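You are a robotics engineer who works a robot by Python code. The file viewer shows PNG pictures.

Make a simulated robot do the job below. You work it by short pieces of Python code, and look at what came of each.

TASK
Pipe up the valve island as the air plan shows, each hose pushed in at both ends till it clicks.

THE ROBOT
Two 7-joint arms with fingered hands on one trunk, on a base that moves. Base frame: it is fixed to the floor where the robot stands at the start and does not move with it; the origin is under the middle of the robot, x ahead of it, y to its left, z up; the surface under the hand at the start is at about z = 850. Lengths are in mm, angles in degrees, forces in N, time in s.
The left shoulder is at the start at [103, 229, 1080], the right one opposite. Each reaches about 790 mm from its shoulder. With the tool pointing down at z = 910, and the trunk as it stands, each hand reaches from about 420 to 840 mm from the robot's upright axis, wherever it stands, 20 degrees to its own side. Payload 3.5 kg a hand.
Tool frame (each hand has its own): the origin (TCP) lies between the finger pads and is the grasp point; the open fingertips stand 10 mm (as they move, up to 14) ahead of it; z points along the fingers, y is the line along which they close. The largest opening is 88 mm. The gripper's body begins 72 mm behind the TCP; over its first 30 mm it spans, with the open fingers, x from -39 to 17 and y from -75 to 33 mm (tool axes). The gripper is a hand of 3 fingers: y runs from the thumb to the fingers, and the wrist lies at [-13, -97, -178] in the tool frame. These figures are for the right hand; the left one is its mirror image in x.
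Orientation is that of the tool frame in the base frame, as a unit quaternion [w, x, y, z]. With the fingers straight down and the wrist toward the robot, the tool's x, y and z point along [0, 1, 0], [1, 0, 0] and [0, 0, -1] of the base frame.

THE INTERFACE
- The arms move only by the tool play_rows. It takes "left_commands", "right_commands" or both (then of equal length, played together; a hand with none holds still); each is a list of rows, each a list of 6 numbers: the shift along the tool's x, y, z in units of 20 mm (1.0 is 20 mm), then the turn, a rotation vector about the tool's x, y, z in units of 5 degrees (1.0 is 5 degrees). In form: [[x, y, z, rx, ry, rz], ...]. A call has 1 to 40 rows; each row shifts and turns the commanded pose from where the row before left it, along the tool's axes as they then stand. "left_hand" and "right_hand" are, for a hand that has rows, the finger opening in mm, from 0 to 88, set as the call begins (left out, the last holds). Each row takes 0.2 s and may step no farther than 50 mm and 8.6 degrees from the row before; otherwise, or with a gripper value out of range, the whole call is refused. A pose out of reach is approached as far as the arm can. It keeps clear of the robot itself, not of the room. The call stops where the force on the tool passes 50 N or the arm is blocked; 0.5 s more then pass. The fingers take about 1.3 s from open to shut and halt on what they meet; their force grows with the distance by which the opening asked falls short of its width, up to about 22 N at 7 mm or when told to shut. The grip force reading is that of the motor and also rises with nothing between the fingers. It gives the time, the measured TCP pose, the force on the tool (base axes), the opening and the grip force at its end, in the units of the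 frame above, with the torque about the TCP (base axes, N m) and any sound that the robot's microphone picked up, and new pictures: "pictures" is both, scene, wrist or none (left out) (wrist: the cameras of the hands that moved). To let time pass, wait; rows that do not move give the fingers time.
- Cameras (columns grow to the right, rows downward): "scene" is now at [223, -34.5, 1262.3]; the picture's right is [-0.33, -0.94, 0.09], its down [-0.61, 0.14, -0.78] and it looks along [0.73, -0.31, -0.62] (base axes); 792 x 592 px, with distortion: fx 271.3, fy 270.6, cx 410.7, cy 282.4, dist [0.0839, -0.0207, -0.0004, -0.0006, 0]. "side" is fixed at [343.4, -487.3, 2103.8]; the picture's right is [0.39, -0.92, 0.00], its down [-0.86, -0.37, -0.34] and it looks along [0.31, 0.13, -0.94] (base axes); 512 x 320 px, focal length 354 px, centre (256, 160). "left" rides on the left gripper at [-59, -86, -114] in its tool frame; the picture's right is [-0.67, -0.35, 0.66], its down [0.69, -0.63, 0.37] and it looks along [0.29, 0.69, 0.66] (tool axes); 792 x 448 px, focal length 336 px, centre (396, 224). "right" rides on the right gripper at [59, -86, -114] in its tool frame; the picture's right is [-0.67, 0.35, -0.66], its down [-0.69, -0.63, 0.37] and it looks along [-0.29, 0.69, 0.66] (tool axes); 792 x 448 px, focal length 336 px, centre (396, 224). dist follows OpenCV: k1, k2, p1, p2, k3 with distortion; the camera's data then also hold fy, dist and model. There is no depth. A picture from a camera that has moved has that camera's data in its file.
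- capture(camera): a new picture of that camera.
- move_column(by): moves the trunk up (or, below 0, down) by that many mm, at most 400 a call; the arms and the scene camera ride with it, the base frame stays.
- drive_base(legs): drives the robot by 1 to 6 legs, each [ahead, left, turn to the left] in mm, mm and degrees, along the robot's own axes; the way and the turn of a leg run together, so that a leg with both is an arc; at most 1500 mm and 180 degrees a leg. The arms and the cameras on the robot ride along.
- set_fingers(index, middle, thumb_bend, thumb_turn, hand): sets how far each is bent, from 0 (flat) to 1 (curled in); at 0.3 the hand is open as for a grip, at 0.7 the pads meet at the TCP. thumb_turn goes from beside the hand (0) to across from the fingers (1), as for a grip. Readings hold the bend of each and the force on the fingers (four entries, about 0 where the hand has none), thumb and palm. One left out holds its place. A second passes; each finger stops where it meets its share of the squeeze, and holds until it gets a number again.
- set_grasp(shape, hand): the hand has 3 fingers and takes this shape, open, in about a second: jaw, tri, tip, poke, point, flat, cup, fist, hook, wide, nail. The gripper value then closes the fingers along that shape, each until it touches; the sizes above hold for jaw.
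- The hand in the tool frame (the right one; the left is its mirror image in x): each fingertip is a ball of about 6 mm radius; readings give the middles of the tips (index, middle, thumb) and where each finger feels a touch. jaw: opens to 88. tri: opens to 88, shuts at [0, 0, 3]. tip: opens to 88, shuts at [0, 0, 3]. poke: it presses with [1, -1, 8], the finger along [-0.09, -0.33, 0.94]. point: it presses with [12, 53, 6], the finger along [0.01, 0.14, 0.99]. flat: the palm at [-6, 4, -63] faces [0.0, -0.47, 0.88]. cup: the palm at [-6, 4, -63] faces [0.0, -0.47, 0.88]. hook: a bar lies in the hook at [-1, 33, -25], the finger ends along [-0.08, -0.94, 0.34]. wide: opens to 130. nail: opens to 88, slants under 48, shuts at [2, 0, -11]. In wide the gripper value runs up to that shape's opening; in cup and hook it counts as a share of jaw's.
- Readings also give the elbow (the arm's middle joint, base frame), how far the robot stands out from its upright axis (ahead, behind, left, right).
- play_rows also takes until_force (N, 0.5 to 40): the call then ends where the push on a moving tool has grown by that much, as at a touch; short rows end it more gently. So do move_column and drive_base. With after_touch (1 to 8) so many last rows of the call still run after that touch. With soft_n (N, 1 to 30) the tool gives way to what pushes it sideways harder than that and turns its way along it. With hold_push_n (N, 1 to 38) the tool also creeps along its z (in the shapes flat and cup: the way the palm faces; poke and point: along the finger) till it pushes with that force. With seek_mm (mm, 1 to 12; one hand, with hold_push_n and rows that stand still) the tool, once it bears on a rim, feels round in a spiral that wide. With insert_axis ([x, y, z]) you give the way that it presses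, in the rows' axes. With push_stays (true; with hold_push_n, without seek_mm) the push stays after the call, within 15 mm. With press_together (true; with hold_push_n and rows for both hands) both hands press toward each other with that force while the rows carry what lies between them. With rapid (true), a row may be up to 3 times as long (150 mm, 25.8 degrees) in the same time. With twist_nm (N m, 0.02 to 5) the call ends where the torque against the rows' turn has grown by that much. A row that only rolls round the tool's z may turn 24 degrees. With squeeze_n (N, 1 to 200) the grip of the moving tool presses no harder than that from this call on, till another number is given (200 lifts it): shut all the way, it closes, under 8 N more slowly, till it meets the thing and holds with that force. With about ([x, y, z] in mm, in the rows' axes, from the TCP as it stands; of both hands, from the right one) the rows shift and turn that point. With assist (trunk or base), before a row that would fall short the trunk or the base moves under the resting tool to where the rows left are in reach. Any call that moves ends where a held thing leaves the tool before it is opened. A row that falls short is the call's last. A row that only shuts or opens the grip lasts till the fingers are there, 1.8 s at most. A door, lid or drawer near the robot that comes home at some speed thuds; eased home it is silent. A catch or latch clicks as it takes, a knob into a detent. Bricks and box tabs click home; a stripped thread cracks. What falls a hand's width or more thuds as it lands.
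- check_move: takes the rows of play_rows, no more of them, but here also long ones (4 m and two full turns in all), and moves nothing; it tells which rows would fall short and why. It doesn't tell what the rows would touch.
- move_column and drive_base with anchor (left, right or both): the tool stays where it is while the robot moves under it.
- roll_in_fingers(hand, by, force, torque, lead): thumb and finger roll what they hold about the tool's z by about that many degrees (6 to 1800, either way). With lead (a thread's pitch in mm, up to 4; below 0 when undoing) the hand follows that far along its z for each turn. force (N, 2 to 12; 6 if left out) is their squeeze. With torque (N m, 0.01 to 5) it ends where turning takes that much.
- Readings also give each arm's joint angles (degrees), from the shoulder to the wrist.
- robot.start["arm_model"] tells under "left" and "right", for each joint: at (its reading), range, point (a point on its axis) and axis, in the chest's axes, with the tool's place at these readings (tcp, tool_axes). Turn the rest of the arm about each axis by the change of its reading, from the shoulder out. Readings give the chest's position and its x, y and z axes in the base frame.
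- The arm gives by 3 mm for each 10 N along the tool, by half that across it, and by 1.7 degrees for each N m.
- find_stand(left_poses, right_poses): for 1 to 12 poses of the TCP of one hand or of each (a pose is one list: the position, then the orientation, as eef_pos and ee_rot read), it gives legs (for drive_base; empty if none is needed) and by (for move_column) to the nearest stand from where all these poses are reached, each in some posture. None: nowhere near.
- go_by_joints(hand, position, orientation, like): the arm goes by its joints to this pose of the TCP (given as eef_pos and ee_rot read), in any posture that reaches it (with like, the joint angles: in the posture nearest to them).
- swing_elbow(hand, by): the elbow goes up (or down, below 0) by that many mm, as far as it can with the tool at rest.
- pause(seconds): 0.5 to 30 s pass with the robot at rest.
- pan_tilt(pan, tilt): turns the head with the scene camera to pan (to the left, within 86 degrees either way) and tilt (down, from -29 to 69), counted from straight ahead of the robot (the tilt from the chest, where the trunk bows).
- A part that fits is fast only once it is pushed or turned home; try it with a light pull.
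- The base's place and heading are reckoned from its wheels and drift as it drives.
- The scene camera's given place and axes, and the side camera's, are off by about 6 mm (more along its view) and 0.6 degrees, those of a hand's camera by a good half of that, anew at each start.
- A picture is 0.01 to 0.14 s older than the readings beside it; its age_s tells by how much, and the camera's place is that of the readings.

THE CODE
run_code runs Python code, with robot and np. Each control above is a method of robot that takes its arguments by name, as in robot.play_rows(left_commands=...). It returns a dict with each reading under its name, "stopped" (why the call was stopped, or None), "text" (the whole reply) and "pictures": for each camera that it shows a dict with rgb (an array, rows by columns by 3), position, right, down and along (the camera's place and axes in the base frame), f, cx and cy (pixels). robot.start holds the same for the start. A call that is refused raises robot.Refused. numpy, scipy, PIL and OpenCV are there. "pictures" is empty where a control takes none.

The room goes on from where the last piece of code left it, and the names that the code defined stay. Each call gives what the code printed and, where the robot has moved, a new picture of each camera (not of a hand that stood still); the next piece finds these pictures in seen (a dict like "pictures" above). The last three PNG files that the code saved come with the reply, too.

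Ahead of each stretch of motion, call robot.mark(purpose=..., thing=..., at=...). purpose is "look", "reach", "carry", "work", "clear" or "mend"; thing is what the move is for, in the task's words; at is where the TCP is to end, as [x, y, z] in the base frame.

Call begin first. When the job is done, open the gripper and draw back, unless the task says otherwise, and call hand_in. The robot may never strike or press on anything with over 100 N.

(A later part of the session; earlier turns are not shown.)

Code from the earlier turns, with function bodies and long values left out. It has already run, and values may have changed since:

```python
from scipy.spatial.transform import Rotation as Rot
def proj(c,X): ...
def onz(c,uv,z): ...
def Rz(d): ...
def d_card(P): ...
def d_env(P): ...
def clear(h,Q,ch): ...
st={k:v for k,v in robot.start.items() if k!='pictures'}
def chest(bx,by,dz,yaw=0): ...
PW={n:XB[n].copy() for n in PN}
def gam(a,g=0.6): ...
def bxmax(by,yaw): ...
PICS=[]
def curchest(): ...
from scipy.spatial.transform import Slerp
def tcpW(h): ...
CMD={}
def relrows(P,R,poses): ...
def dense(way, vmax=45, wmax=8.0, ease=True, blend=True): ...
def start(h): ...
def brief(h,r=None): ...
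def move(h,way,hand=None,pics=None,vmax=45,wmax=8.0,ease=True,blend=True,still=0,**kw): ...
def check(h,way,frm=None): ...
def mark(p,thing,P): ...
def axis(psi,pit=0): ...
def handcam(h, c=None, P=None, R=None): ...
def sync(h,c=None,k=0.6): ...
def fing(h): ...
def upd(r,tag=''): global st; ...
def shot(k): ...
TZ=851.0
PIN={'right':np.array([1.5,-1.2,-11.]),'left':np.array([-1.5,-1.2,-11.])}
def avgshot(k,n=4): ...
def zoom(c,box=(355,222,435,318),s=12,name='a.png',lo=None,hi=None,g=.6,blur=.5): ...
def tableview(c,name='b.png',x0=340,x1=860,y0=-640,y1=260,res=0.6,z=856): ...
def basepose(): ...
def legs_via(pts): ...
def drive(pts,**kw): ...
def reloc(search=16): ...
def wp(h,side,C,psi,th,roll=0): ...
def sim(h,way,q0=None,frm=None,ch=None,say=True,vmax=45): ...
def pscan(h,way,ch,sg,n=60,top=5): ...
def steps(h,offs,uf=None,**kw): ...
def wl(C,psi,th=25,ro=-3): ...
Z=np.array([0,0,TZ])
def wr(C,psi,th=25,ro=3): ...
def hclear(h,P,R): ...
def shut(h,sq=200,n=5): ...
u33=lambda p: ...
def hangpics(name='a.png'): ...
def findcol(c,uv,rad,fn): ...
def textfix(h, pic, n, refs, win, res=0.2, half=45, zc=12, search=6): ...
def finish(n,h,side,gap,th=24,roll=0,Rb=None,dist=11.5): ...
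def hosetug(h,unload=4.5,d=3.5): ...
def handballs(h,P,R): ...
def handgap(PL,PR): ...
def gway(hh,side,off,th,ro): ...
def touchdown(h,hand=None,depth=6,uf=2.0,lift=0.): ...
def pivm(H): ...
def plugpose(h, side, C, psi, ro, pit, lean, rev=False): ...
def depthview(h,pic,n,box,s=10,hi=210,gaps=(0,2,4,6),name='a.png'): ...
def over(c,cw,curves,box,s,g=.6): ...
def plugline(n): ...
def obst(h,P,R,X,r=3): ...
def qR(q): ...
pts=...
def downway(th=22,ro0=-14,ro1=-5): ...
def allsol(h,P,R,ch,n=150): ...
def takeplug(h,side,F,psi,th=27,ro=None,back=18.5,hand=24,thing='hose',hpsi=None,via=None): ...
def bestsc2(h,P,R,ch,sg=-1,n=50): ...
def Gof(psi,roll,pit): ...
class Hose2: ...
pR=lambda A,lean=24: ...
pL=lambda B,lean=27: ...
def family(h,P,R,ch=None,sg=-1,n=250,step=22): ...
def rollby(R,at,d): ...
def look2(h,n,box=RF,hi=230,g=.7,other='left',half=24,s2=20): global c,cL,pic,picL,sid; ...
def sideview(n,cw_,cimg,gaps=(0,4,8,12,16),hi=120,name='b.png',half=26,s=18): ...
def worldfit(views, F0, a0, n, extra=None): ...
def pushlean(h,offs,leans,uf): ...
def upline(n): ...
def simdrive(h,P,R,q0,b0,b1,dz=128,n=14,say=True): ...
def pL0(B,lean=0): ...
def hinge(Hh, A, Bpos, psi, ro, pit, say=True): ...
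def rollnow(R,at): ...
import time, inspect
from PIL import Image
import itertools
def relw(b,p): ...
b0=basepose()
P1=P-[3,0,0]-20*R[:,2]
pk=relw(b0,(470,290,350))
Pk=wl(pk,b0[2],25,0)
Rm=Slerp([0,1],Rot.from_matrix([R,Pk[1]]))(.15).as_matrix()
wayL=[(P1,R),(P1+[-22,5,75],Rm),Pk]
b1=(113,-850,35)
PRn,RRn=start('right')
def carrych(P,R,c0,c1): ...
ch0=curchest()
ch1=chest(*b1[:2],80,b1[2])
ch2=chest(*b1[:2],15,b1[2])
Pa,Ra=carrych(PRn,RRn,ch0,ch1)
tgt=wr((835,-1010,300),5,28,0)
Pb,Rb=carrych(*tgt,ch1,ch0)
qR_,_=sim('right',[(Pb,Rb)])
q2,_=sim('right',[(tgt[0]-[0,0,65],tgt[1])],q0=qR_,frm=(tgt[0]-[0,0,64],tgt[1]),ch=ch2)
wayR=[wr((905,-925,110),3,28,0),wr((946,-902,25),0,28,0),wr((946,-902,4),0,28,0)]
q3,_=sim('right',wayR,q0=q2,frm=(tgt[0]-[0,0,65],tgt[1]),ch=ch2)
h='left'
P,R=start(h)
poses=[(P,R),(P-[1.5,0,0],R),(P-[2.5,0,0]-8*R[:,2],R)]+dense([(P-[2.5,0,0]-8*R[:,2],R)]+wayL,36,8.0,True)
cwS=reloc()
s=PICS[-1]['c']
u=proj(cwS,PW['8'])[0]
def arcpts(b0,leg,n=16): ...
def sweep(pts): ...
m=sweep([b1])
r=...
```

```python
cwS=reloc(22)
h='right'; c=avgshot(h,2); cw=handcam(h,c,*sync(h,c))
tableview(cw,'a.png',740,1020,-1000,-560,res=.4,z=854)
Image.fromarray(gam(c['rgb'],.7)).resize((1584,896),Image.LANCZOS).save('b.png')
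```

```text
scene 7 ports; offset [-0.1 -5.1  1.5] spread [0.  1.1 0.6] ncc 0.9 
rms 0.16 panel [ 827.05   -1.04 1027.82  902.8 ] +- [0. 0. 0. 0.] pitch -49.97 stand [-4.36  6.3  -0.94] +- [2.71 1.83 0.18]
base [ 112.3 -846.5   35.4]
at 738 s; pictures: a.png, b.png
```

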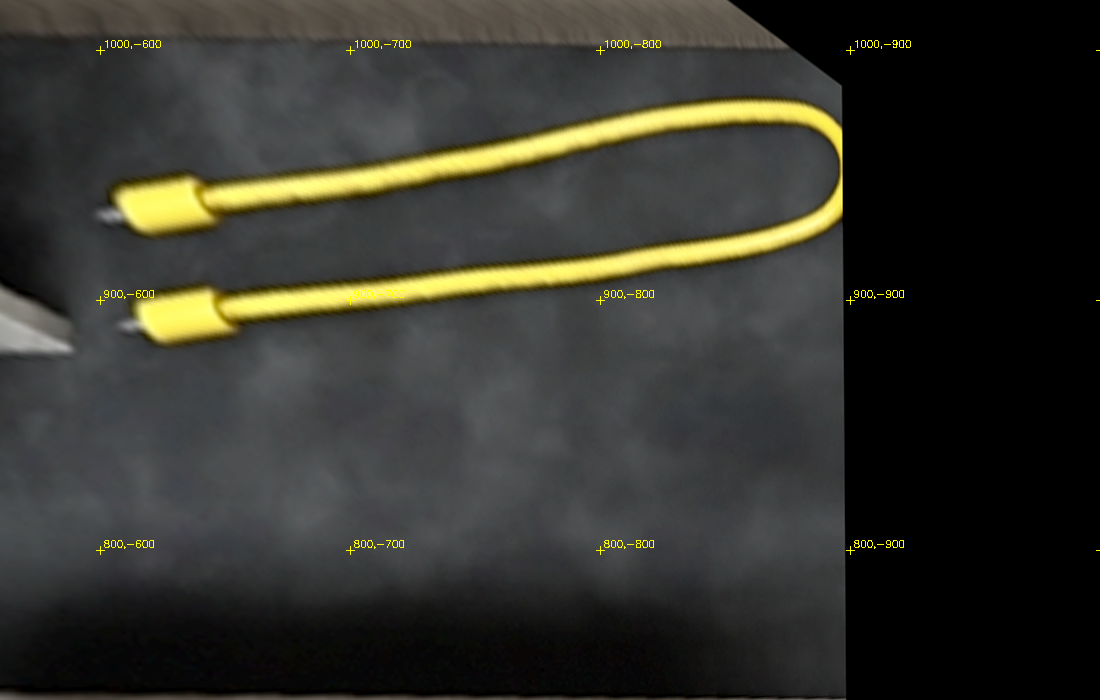

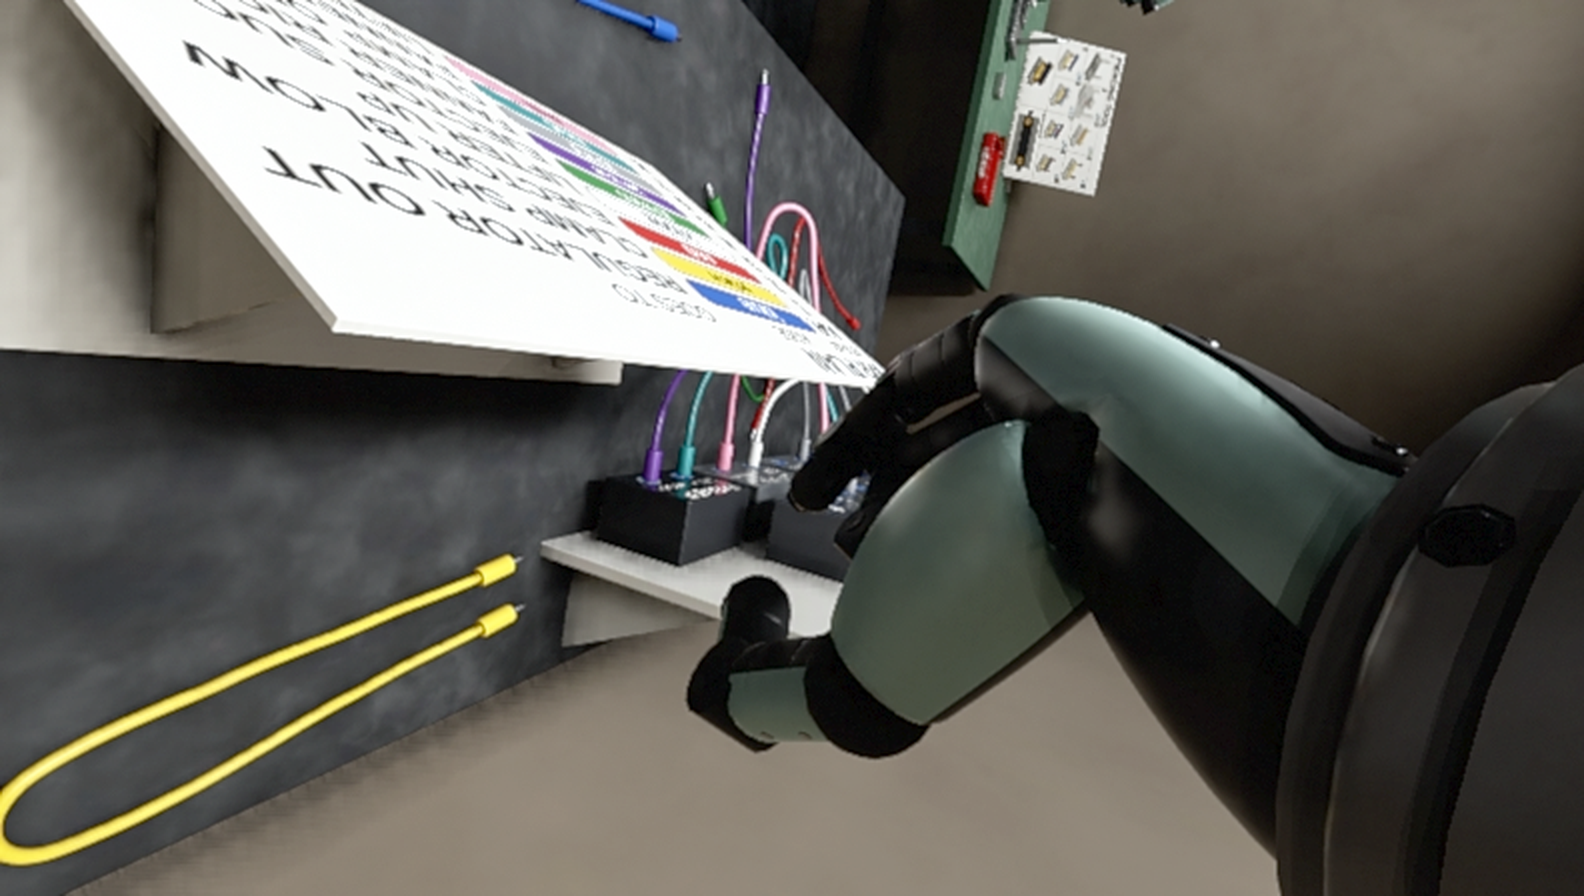

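```python
h='right'
mark('reach','yellow hose',np.array([950,-900,TZ+4.]))
r=upd(robot.move_column(by=-62,anchor='right'),'col'); CMD.clear(); print(r['stopped'],st['chest position']); brief(h)
wayR=[wr((835,-915,270),6,32,0),wr((918,-905,85),5,27,0)]
q_,o_=sim(h,wayR+[wr((950,-900,25),5,26,0),wr((950,-900,4),5,26,0)])
print([int(hclear(h,*p_).min()) for p_ in dense([start(h)]+wayR,40,8,False)])
print(check(h,wayR+[wr((950,-900,25),5,26,0),wr((950,-900,4),5,26,0)]))
```

```text
None [152.5, -828.7, 1074.2]
right t=740.0 P=[ 734.9 -885.7 1187.7] F=[0.3 0.3 0.2] M=[-0.01  0.    0.02] w=23.0 g=0.1 q=[ 72 107 -23  91 162 -95 -55] el=[  530. -1184.  1176.]
0 q [  56   84    2   81  127 -103  -28] minscore 10 lim 10 arm 123 hand 77 body 322
1 q [  56   51   23   61   94 -111  -48] minscore 41 lim 41 arm 52 hand 79 body 295
2 q [  62   49   23   41   84 -100  -66] minscore 21 lim 21 arm 28 hand 38 body 292
3 q [ 61  46  28  40  79 -99 -70] minscore 20 lim 20 arm 20 hand 17 body 289
[83, 85, 93, 93, 85, 88, 99, 116, 125, 134]
('every row is in reach', 11)
at 740 s; pictures: scene, left, side
```

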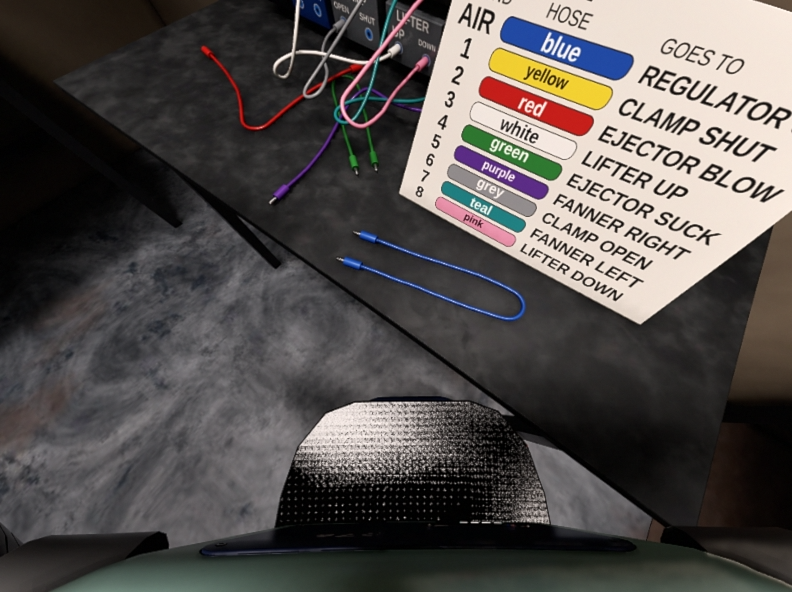

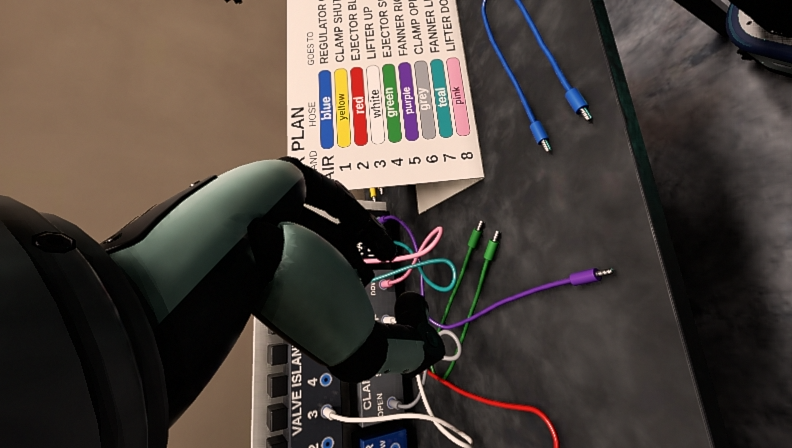

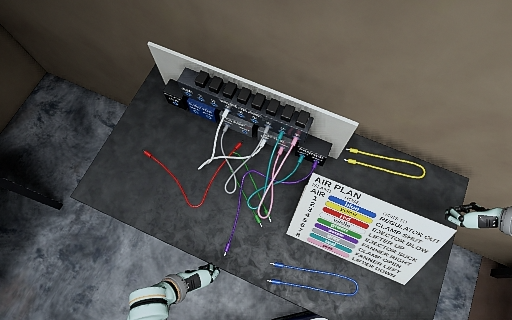

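```python
wayR=[wr((835,-915,270),4,33,0),wr((922,-905,75),0,29,0)]
r=move(h,wayR,hand=22)
print(clear(h,np.array(st[h+'_joint angles'],float)[None],curchest()))
c=avgshot(h,3); cw=handcam(h,c,*sync(h,c))
tableview(cw,'a.png',890,1000,-940,-820,res=.12,z=854)
```

```text
right t=743.3 P=[ 929.9 -904.   915.6] F=[-0.1  0.1 -0.9] M=[-0.02  0.01  0.01] w=23.0 g=0.1 q=[ 55  82 -32  67 124 -63 -57] el=[  594. -1130.  1059.] err=[ 1.2 -0.2 -1.5] 0.2deg
   right joints allow a turn about the tool's z of : [30.0, -60.0]
(array([105.89]), array([90.93]), array([323.67]))
at 743 s; pictures: scene, right, side, a.png
```

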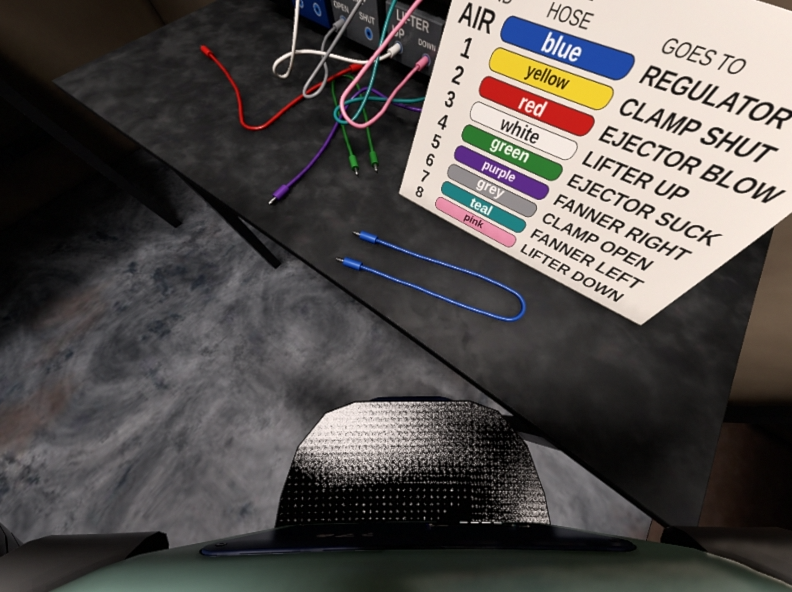

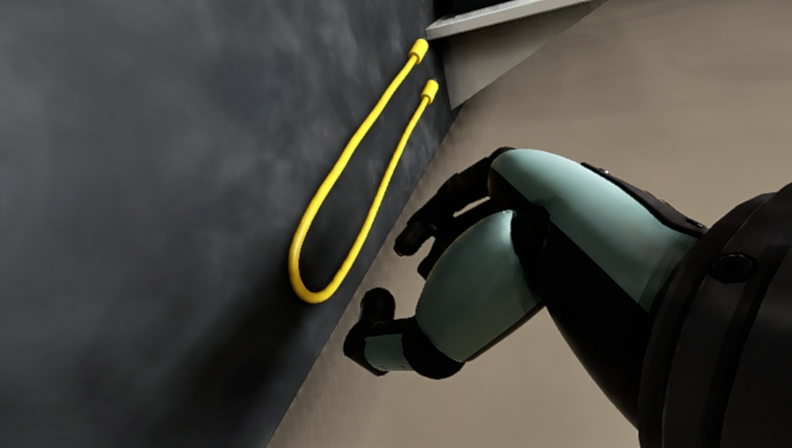

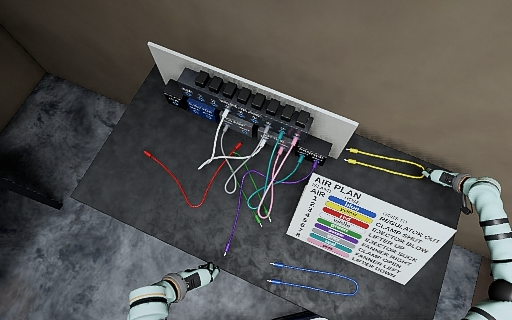

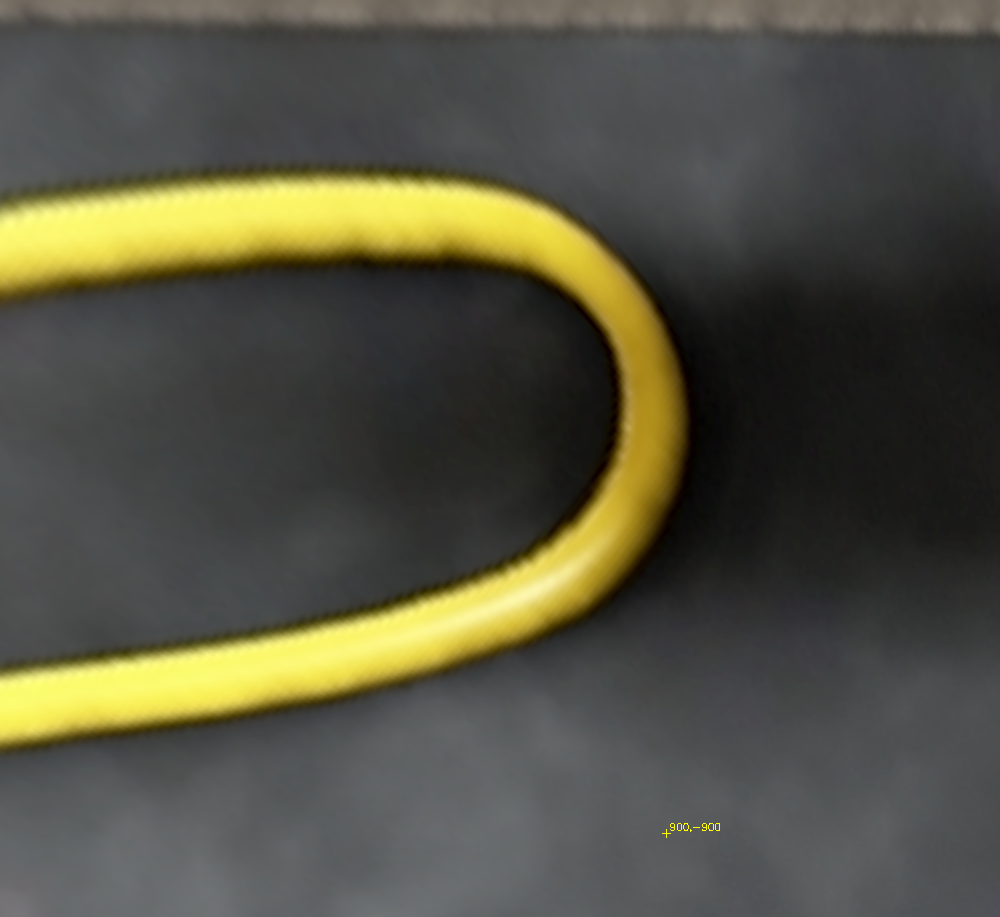

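```python
C=np.array([950,-898.6,TZ+10.5]); Pg,Rg=wp(h,1,C,2,24,3); mark('reach','yellow hose',Pg-[0,0,4])
r=move(h,[(Pg+[-2,0,22],Rg),(Pg,Rg)],vmax=22,hand=20)
c=shot(h); P,R=sync(h,c,.8); d=C-(P+R@PIN[h]); print('off',d.round(1),clear(h,np.array(st[h+'_joint angles'],float)[None],curchest()))
if not r['stopped'] and np.abs(d[:2]).max()<3.5:
    touchdown(h,depth=9,uf=2.5); fing(h); r=shut(h,200,4)
Image.fromarray(zoom(shot(h),(300,190,470,350),6,None,hi=230,g=.7)).save('a.png')
```

```text
right t=744.7 P=[ 956.5 -897.5  851.5] F=[-0.2 -0.2 -0.8] M=[-0.01  0.    0.  ] w=19.1 g=0.0 q=[ 60  68 -31  44 128 -72 -70] el=[  617. -1075.  1021.] err=[ 0.7 -0.8 -0.6] 0.3deg
   right joints allow a turn about the tool's z of : [40.0, -10.0]
off [-0.9  0.3  1.2] (array([89.3]), array([25.3]), array([311.4]))
stopped PIN [ 951.5 -897.7    6. ] F [-0.9, 0.0, 0.6]
  tips [[1.9, 15.8, -9.8], [-6.4, -3.4, -39.1], [1.9, -17.5, -11.7]] ff [0.1, 0.0, 0.0, 0.1, 0.6, 0.0] touch [None, None, [6.2, -13.0, -5.3]]
right t=747.6 P=[ 955.5 -897.3  849.7] F=[-0.4 -0.2  2.1] M=[0.   0.01 0.01] w=0.0 g=22.1 q=[ 60  68 -31  43 128 -72 -70] el=[  616. -1069.  1019.] err=[-1.8 -1.4  2. ] 0.3deg
   left_mean force : [-0.06, 0.12, -0.16]
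   right_mean force : [0.11, 0.2, 1.77]
   right_touch : [[6.5, 0.6, -3.6], None, [7.6, -5.6, -5.6]]
   right joints allow a turn about the tool's z of : [40.0, -10.0]
  tips [[4.0, 4.5, -10.3], [-6.5, -3.3, -41.1], [1.8, -9.3, -11.2]] ff [2.3, 0.0, 0.0, 0.1, 0.4, 0.0] touch [[6.5, 0.6, -3.6], None, [7.6, -5.6, -5.6]]
at 748 s; pictures: scene, right, side, a.png
```

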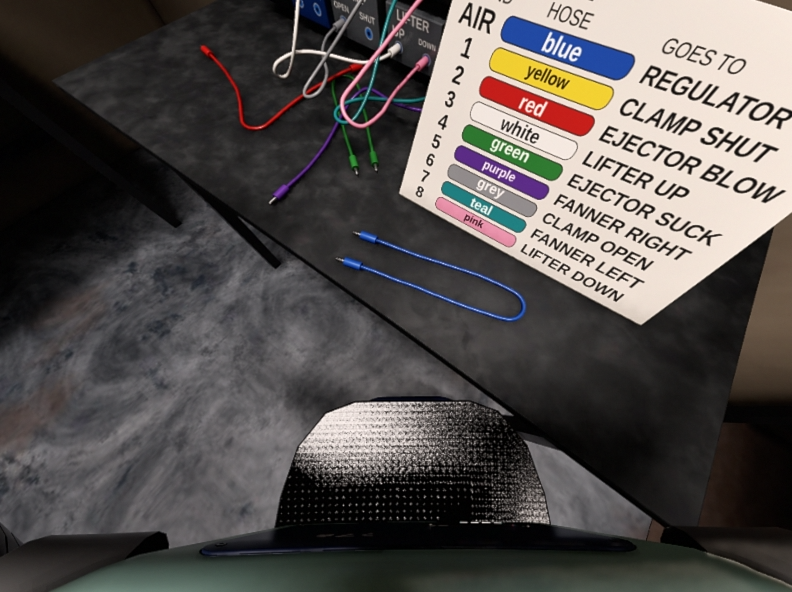

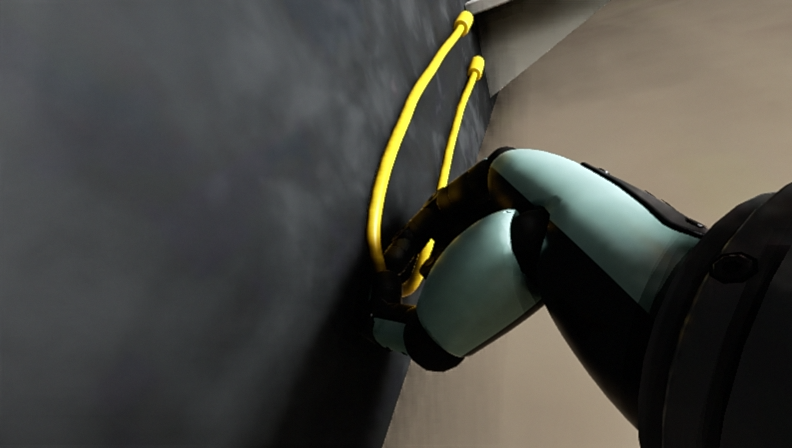

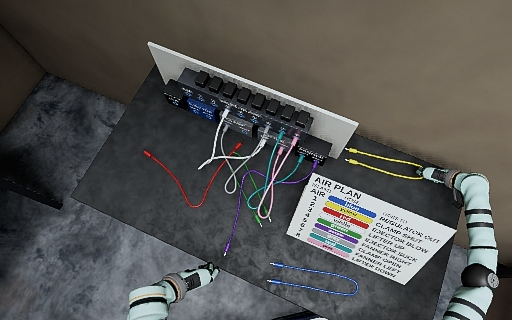

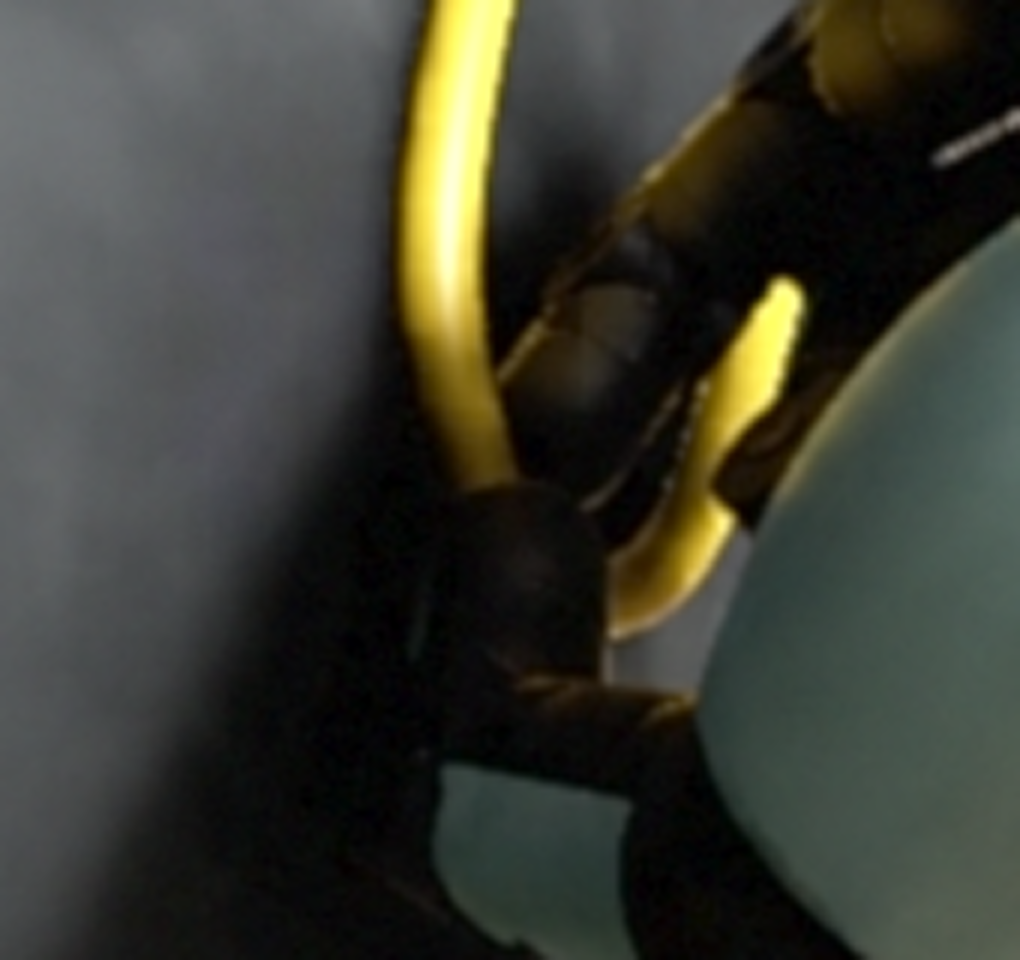

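```python
mark('carry','yellow hose',Pg+[0,0,20])
r=steps(h,[(0,0,2),(0,0,7),(0,0,15),(0,0,22),(0,0,22)])
Image.fromarray(zoom(shot(h),(300,190,470,350),6,None,hi=230,g=.7)).save('a.png')
```

```text
right t=749.2 P=[ 955.4 -897.4  869.9] F=[ 0.   0.1 -0.3] M=[ 0.   -0.01  0.  ] w=0.0 g=9.6 q=[ 62  69 -31  45 128 -73 -67] el=[  617. -1075.  1025.] err=[-1.9 -1.5  0.2] 0.2deg
   right joints allow a turn about the tool's z of : [40.0, -10.0]
  tips [[2.9, 4.3, -9.2], [-7.3, -2.4, -49.1], [1.8, -9.3, -11.2]] ff [0.0, 0.0, 0.1, 0.0, 0.0, 0.0] touch None
at 749 s; pictures: scene, right, side, a.png
```

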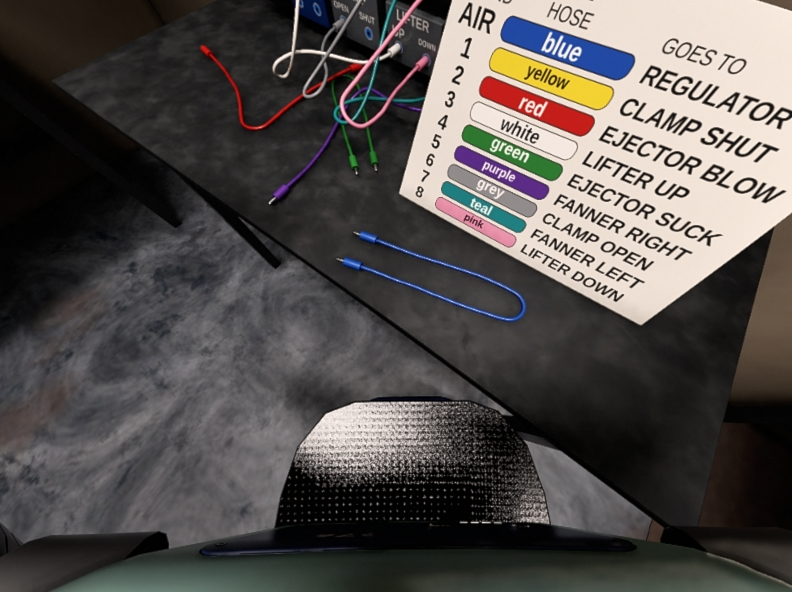

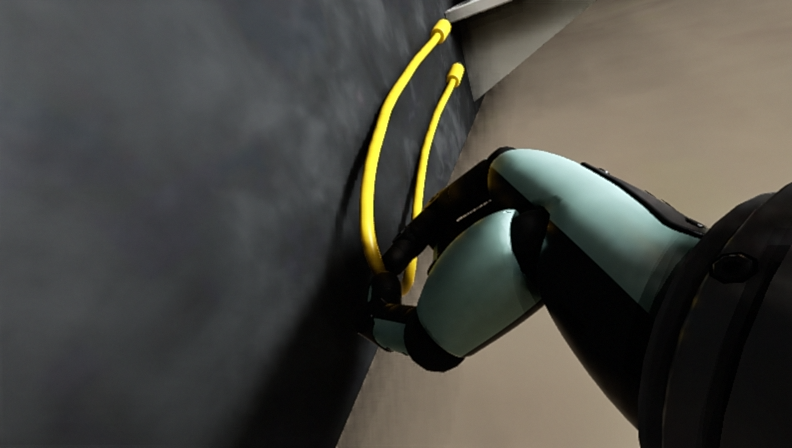

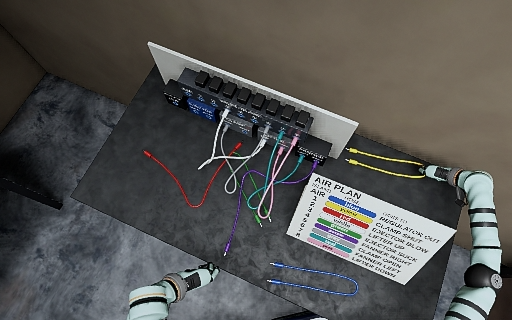

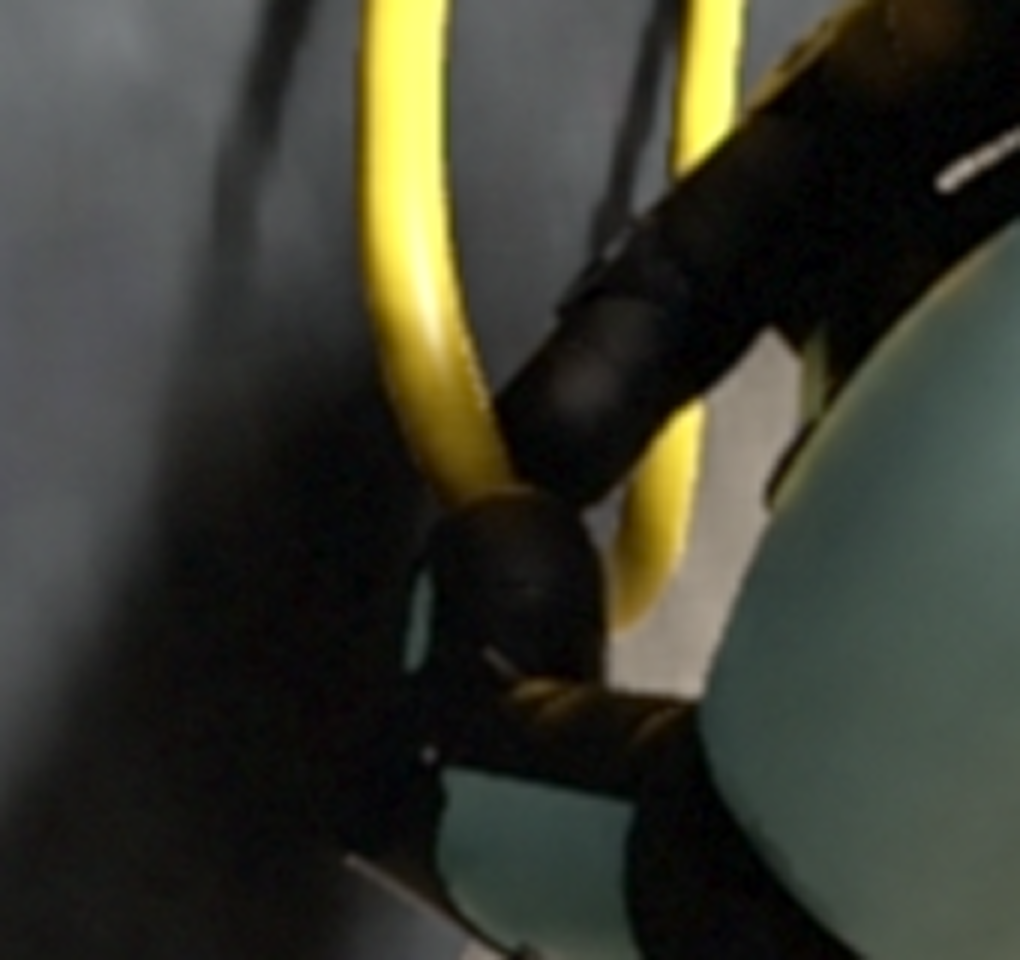

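```python
way=[wr((935,-895,130),2,26,3),wr((865,-905,310),0,32,3)]
sim(h,way)
mark('carry','yellow hose',way[-1][0])
r=move(h,way,vmax=30)
```

```text
0 q [ 67  77 -31  54 129 -79 -55] minscore 28 lim 28 arm 96 hand 74 body 314
1 q [  71   75    3   71  118 -115  -20] minscore 40 lim 40 arm 94 hand 94 body 313
right t=752.0 P=[ 868.9 -904.9 1152.4] F=[-0.4  0.2 -0.4] M=[ 0.    0.04 -0.01] w=0.0 g=9.8 q=[ 80  93 -30  73 132 -90 -32] el=[  581. -1139.  1147.] err=[-3.2 -1.5 -0.1] 0.8deg
   right joints allow a turn about the tool's z of : [140.0, -60.0]
at 752 s; pictures: scene, right, side
```

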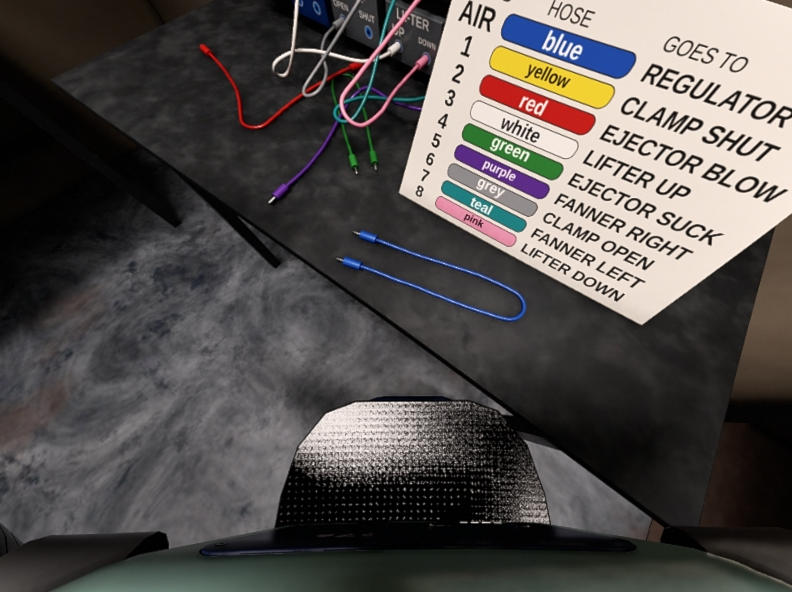

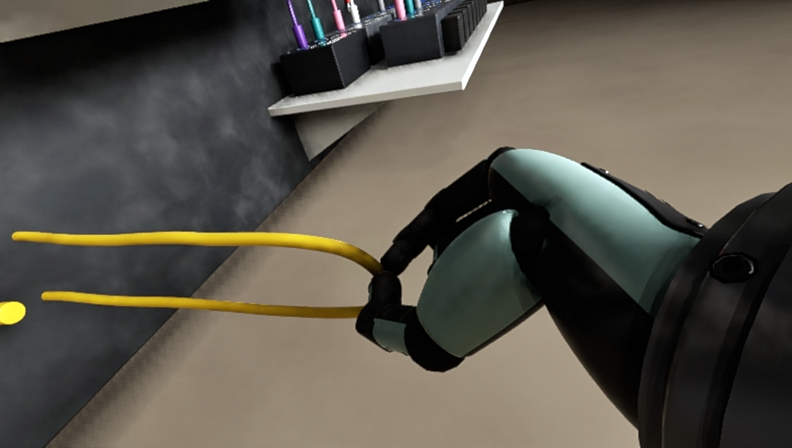

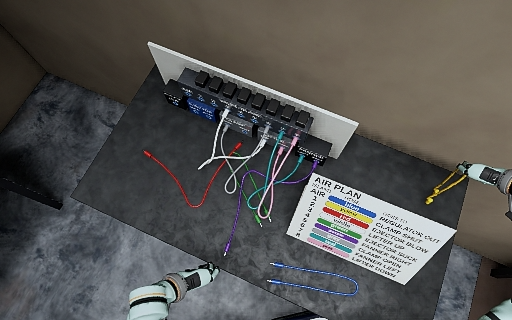

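```python
c=avgshot(h,2); Image.fromarray(gam(c['rgb'],.7)).resize((1584,896),Image.LANCZOS).save('a.png')
sd=shot('side'); Image.fromarray(zoom(sd,(390,130,512,240),9,None,hi=230,g=.8)).save('b.png'); print(st['right_grip_force'])
```

```text
9.8
at 756 s; pictures: a.png, b.png
```

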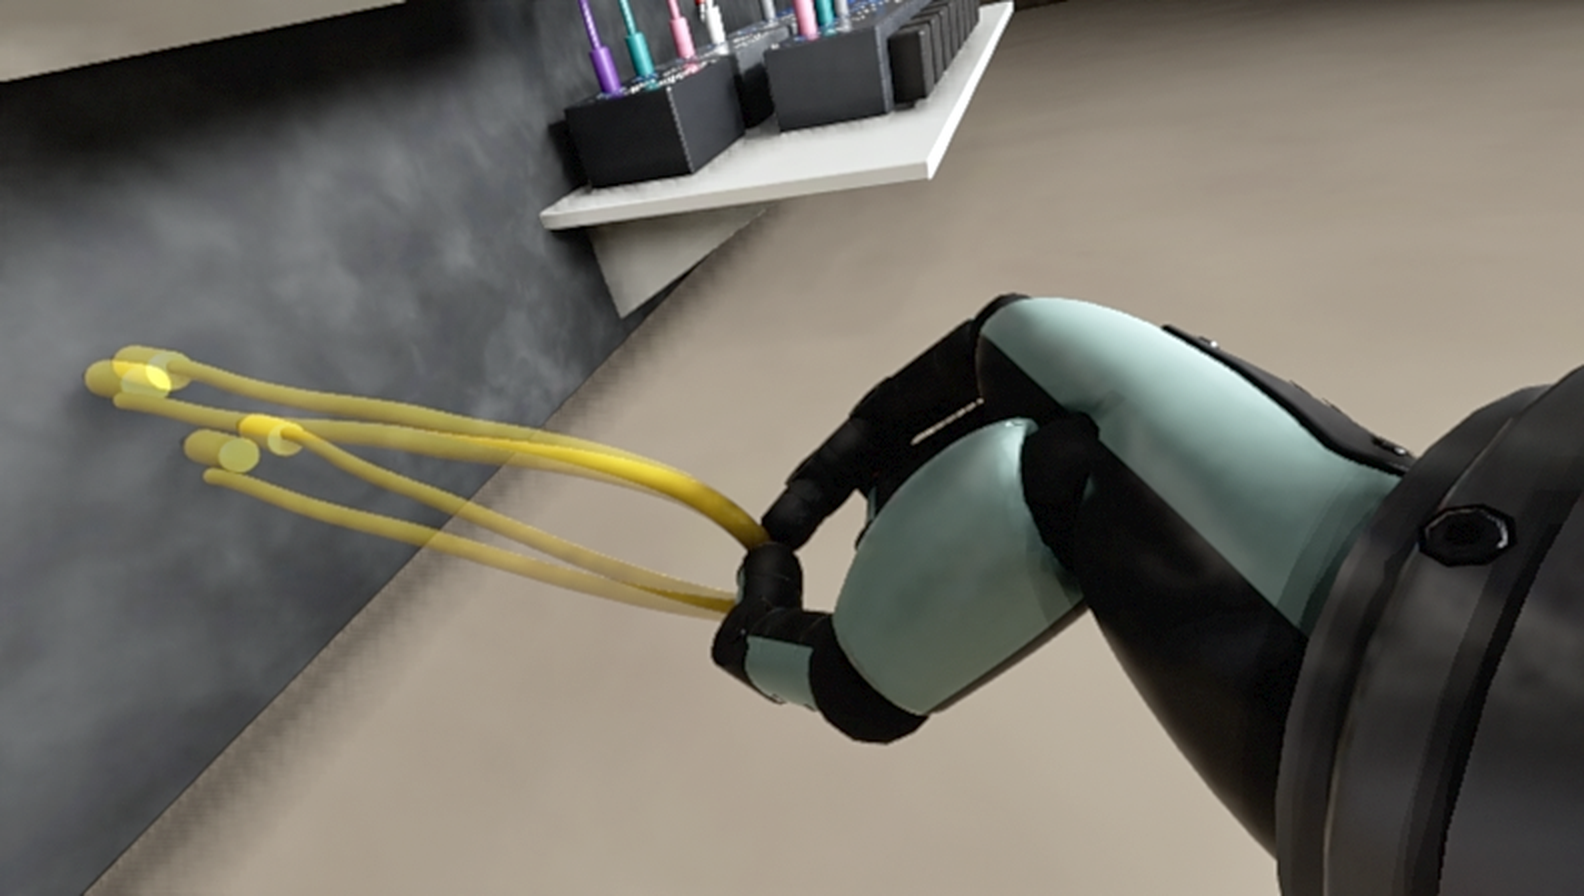

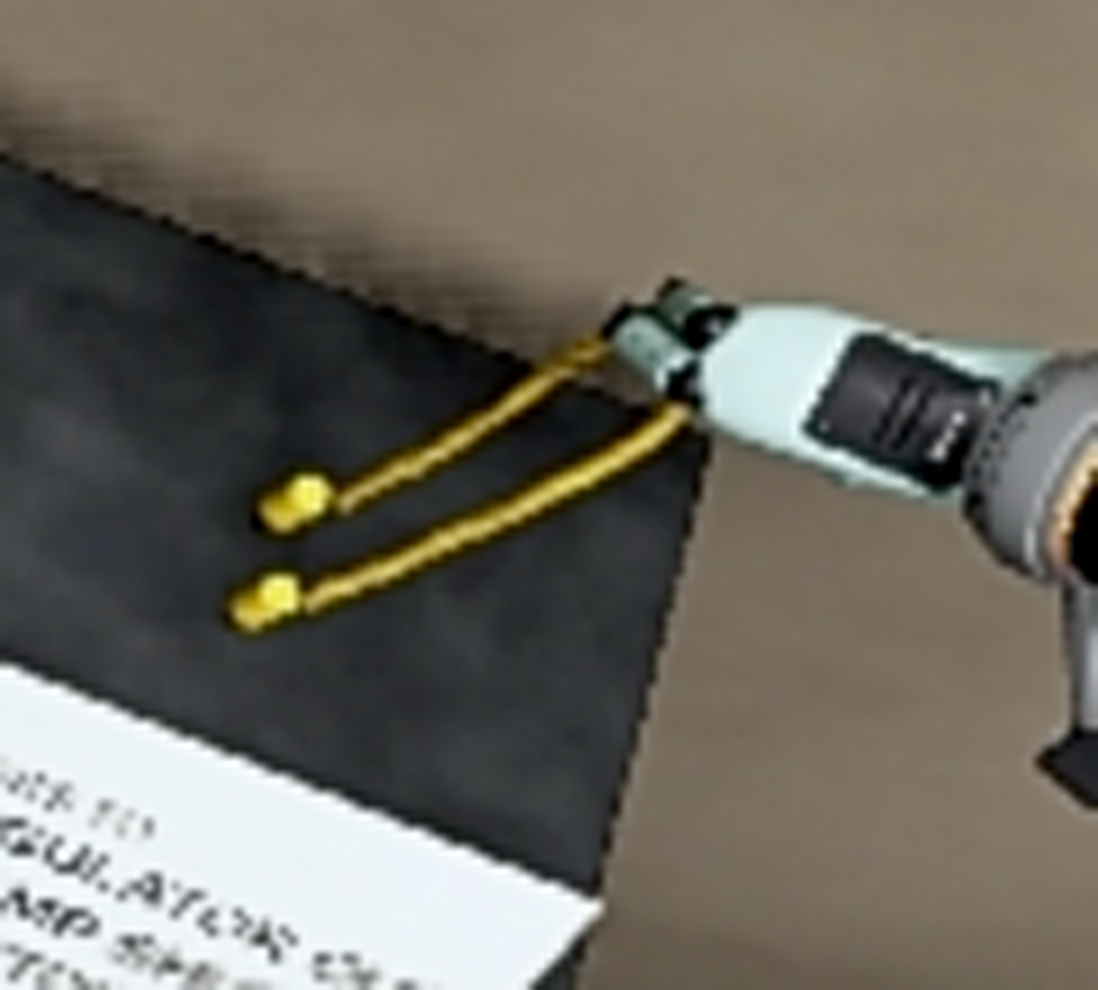

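```python
t0=time.time(); res=[]
for (bx_,by_,yaw),(psi,th,ro) in itertools.product([(60,150,0),(100,150,0),(130,150,0),(60,230,0),(120,230,0),(60,80,10),(110,100,15),(110,180,15)],[(-90,25,-25),(-90,10,-30),(-75,20,-25),(-60,20,-20),(-60,5,-25)]):
    ch=chest(bx_,by_,118,yaw); d=axis(psi+90,0); E=np.array([770,175,0.]) if psi<-70 else np.array([730,185,0.])
    way=[wr(E+[0,0,310],psi,th,ro),wr(E-150*d+[0,0,190],psi,th,ro),wr(E-280*d+[0,0,20],psi,th,ro)]
    v,q,seg=pscan('right',way,ch,-1,n=20,top=3); res.append((round(v),bx_,by_,yaw,psi,th,ro,seg,None if q is None else q.round().astype(int).tolist()))
res.sort(key=lambda r:-r[0])
for r_ in res[:14]: print(r_)
print(time.time()-t0)
```

```text
(15, 110, 100, 15, -60, 20, -20, [37, 14], [112, 27, -80, 46, 119, -110, 53])
(14, 120, 230, 0, -60, 20, -20, [35, 14], [103, 22, -53, 51, 103, -121, 47])
(12, 120, 230, 0, -60, 5, -25, [31, 19], [116, 22, -91, 32, 144, -104, 34])
(12, 110, 180, 15, -75, 20, -25, [29, 19], [104, 26, -54, 32, 104, -130, 58])
(11, 110, 180, 15, -60, 5, -25, [24, 11], [92, 31, -32, 55, 114, -146, 72])
(7, 130, 150, 0, -60, 20, -20, [6, 18], [105, -1, -16, 31, 65, -127, 40])
(7, 110, 100, 15, -60, 5, -25, [21, 16], [120, 23, -111, 32, 157, -100, 41])
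(5, 110, 180, 15, -60, 20, -20, [7, 7], [87, 25, -24, 66, 103, -159, 74])
(-999, 60, 150, 0, -90, 25, -25, None, None)
(-999, 60, 150, 0, -90, 10, -30, None, None)
(-999, 60, 150, 0, -75, 20, -25, None, None)
(-999, 60, 150, 0, -60, 20, -20, None, None)
(-999, 60, 150, 0, -60, 5, -25, None, None)
(-999, 100, 150, 0, -90, 25, -25, None, None)
3.617232322692871
at 756 s; pictures: none, as the robot has not moved
```

```python
t0=time.time(); res=[]
lay={'a':(np.array([645,190,0.]),45),'b':(np.array([690,185,0.]),30),'c':(np.array([600,195,0.]),55)}
for (bx_,by_,yaw),k_ in itertools.product([(40,100,0),(80,100,0),(40,180,0),(90,180,0),(130,180,0),(60,60,12),(100,120,12)],lay):
    ch=chest(bx_,by_,110,yaw); E,hd=lay[k_]; d=axis(hd,0); n_=axis(hd+90,0); best=None
    for th,ro in ((25,-15),(15,-25)):
        way=[wr(E+[0,0,310],hd-90,th,0),wr(E-150*d+[0,0,190],hd-90,th,ro*.7),wr(E-280*d+[0,0,20],hd-90,th,ro)]
        v,q,seg=pscan('right',way,ch,-1,n=16,top=2)
        if best is None or v>best[0]: best=(round(v),th,ro,seg)
    sl=bestsc2('left',*wl(E-30*d+25*n_+[0,0,7],hd),ch,-1,16); sr=bestsc2('right',*wr(E-30*d-25*n_+[0,0,7],hd),ch,-1,16)
    res.append((min(best[0],sl,sr),bx_,by_,yaw,k_,best,sl,sr))
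res.sort(key=lambda r:-r[0])
for r_ in res[:14]: print(r_)
print(time.time()-t0)
```

```text
(22, 60, 60, 12, 'b', (26, 15, -25, [46, 25]), 51, 22)
(17, 60, 60, 12, 'a', (17, 15, -25, [35, 17]), 54, 26)
(16, 80, 100, 0, 'c', (16, 15, -25, [31, 16]), 30, 17)
(13, 60, 60, 12, 'c', (13, 15, -25, [28, 12]), 43, 29)
(12, 90, 180, 0, 'a', (12, 15, -25, [27, 12]), 44, 31)
(11, 80, 100, 0, 'a', (20, 15, -25, [28, 20]), 39, 11)
(11, 90, 180, 0, 'c', (11, 15, -25, [21, 10]), 38, 39)
(11, 100, 120, 12, 'b', (11, 15, -25, [28, 11]), 36, 41)
(10, 130, 180, 0, 'b', (10, 15, -25, [26, 10]), 44, 25)
(8, 40, 180, 0, 'c', (20, 15, -25, [31, 20]), 48, 8)
(8, 90, 180, 0, 'b', (17, 15, -25, [36, 17]), 52, 8)
(6, 130, 180, 0, 'a', (6, 15, -25, [18, 5]), 36, 33)
(5, 80, 100, 0, 'b', (27, 15, -25, [34, 27]), 5, 10)
(3, 130, 180, 0, 'c', (3, 15, -25, [13, 3]), 30, 8)
9.208457469940186
at 756 s; pictures: none, as the robot has not moved
```

```python
print('green table corner',onz(cwS,np.array([[35,88.]]),851).round())
mark('carry','yellow hose',np.array([460,35,TZ+20.]))
r=upd(robot.move_column(by=95),'col'); CMD.clear(); print(r['stopped'],st['chest position']); brief(h)
P,R=start(h); print((P+R@PIN[h]-Z).round())
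way=[wr((775,-1030,435),-8,32,0)]
q_,o_=sim(h,way)
if o_[0][0]>5 and not r['stopped']:
    r=move(h,way,vmax=24)
def handsweep(pts,hh='right'):
    b=basepose(); b_=b; P,R=tcpW(hh); p=P+R@PIN[hh]; out=[]
    for leg in legs_via(pts):
        A=arcpts(b_,leg,10); b_=A[-1]
        for x,y,yw in A:
            p_=np.array([x,y,0])+Rz(yw-b[2])@(p-[b[0],b[1],0]); X=p_-np.outer(np.linspace(0,300,16),[0,0,1]); out.append((int(p_[0]),int(p_[1]),int(d_card(X).min())))
    print(out)
pts=[(25,-500,3),(65,60,12)]; handsweep(pts); sweep(pts)
```

```text
Traceback (most recent call last):
  File "code517", line 1, in <module>
    print('green table corner',onz(cwS,np.array([[35,88.]]),851).round())
                               ~~~^^^^^^^^^^^^^^^^^^^^^^^^^^^^^^
  File "code2", line 22, in onz
    d=ray(c,uv); return c['position']+d*(z-c['position'][2])/d[2]
  File "code2", line 14, in ray
    x=(uv[0]-c['cx'])/c['f']; y=(uv[1]-c['cy'])/c.get('fy',c['f'])
                                 ~~^^^
IndexError: index 1 is out of bounds for axis 0 with size 1
at 756 s; pictures: none, as the robot has not moved
```

```python
print('green table corner',onz(cwS,np.array([35,88.]),851).round())
mark('carry','yellow hose',np.array([460,35,TZ+20.]))
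r=upd(robot.move_column(by=95),'col'); CMD.clear(); print(r['stopped'],st['chest position']); brief(h)
P,R=start(h); print((P+R@PIN[h]-Z).round())
way=[wr((775,-1030,435),-8,32,0)]
q_,o_=sim(h,way)
if o_[0][0]>5 and not r['stopped']:
    r=move(h,way,vmax=24)
def handsweep(pts,hh='right'):
    b=basepose(); b_=b; P,R=tcpW(hh); p=P+R@PIN[hh]; out=[]
    for leg in legs_via(pts):
        A=arcpts(b_,leg,10); b_=A[-1]
        for x,y,yw in A:
            p_=np.array([x,y,0])+Rz(yw-b[2])@(p-[b[0],b[1],0]); X=p_-np.outer(np.linspace(0,300,16),[0,0,1]); out.append((int(p_[0]),int(p_[1]),int(d_card(X).min())))
    print(out)
pts=[(25,-500,3),(65,60,12)]; handsweep(pts); sweep(pts)
```

```text
green table corner [360. 645. 851.]
None [122.6, -849.6, 1174.0]
right t=757.5 P=[ 870.1 -905.8 1246.2] F=[ 0.4 -0.7 -0.9] M=[ 0.01  0.03 -0.02] w=0.0 g=10.1 q=[ 74  79 -21  64 122 -98 -32] el=[  579. -1116.  1229.]
[ 863. -907.  404.]
0 q [  46   84   22   82  129 -126   -7] minscore 35 lim 35 arm 199 hand 201 body 317
right t=760.0 P=[  782.6 -1029.   1278.1] F=[ 0.6  0.2 -0.6] M=[-0.03 -0.02  0.06] w=0.0 g=10.3 q=[ 48 121 -24  84 151 -76 -41] el=[  442. -1231.  1326.] err=[0.4 0.8 0.6] 0.2deg
   right joints allow a turn about the tool's z of : [50.0, -10.0]
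[(775, -1029, 123), (743, -1034, 111), (710, -1038, 107), (678, -1040, 107), (645, -1040, 107), (612, -1037, 105), (580, -1033, 106), (548, -1026, 112), (517, -1018, 123), (486, -1008, 138), (486, -1008, 138), (503, -938, 100), (519, -867, 86), (535, -797, 73), (549, -726, 61), (561, -655, 50), (573, -584, 40), (583, -513, 31), (592, -441, 73), (599, -369, 141)]
base [25, 38, 50, 62, 74, 84, 95, 104, 113, 122, 129, 134, 139, 143, 147, 150, 150, 144, 139, 135, 130, 126, 123, 120, 117, 115, 113, 112, 111, 111, 111, 111]
left [375, 375, 375, 375, 375, 375, 375, 375, 375, 375, 375, 375, 375, 370, 362, 354, 354, 354, 355, 355, 356, 357, 358, 360, 365, 366, 369, 376, 380, 388, 401, 418]
right [209, 204, 199, 197, 196, 196, 198, 202, 206, 213, 220, 229, 238, 248, 259, 271, 271, 253, 243, 236, 229, 223, 217, 212, 207, 203, 199, 195, 192, 196, 209, 230]
at 760 s; pictures: scene, right, left, side
```

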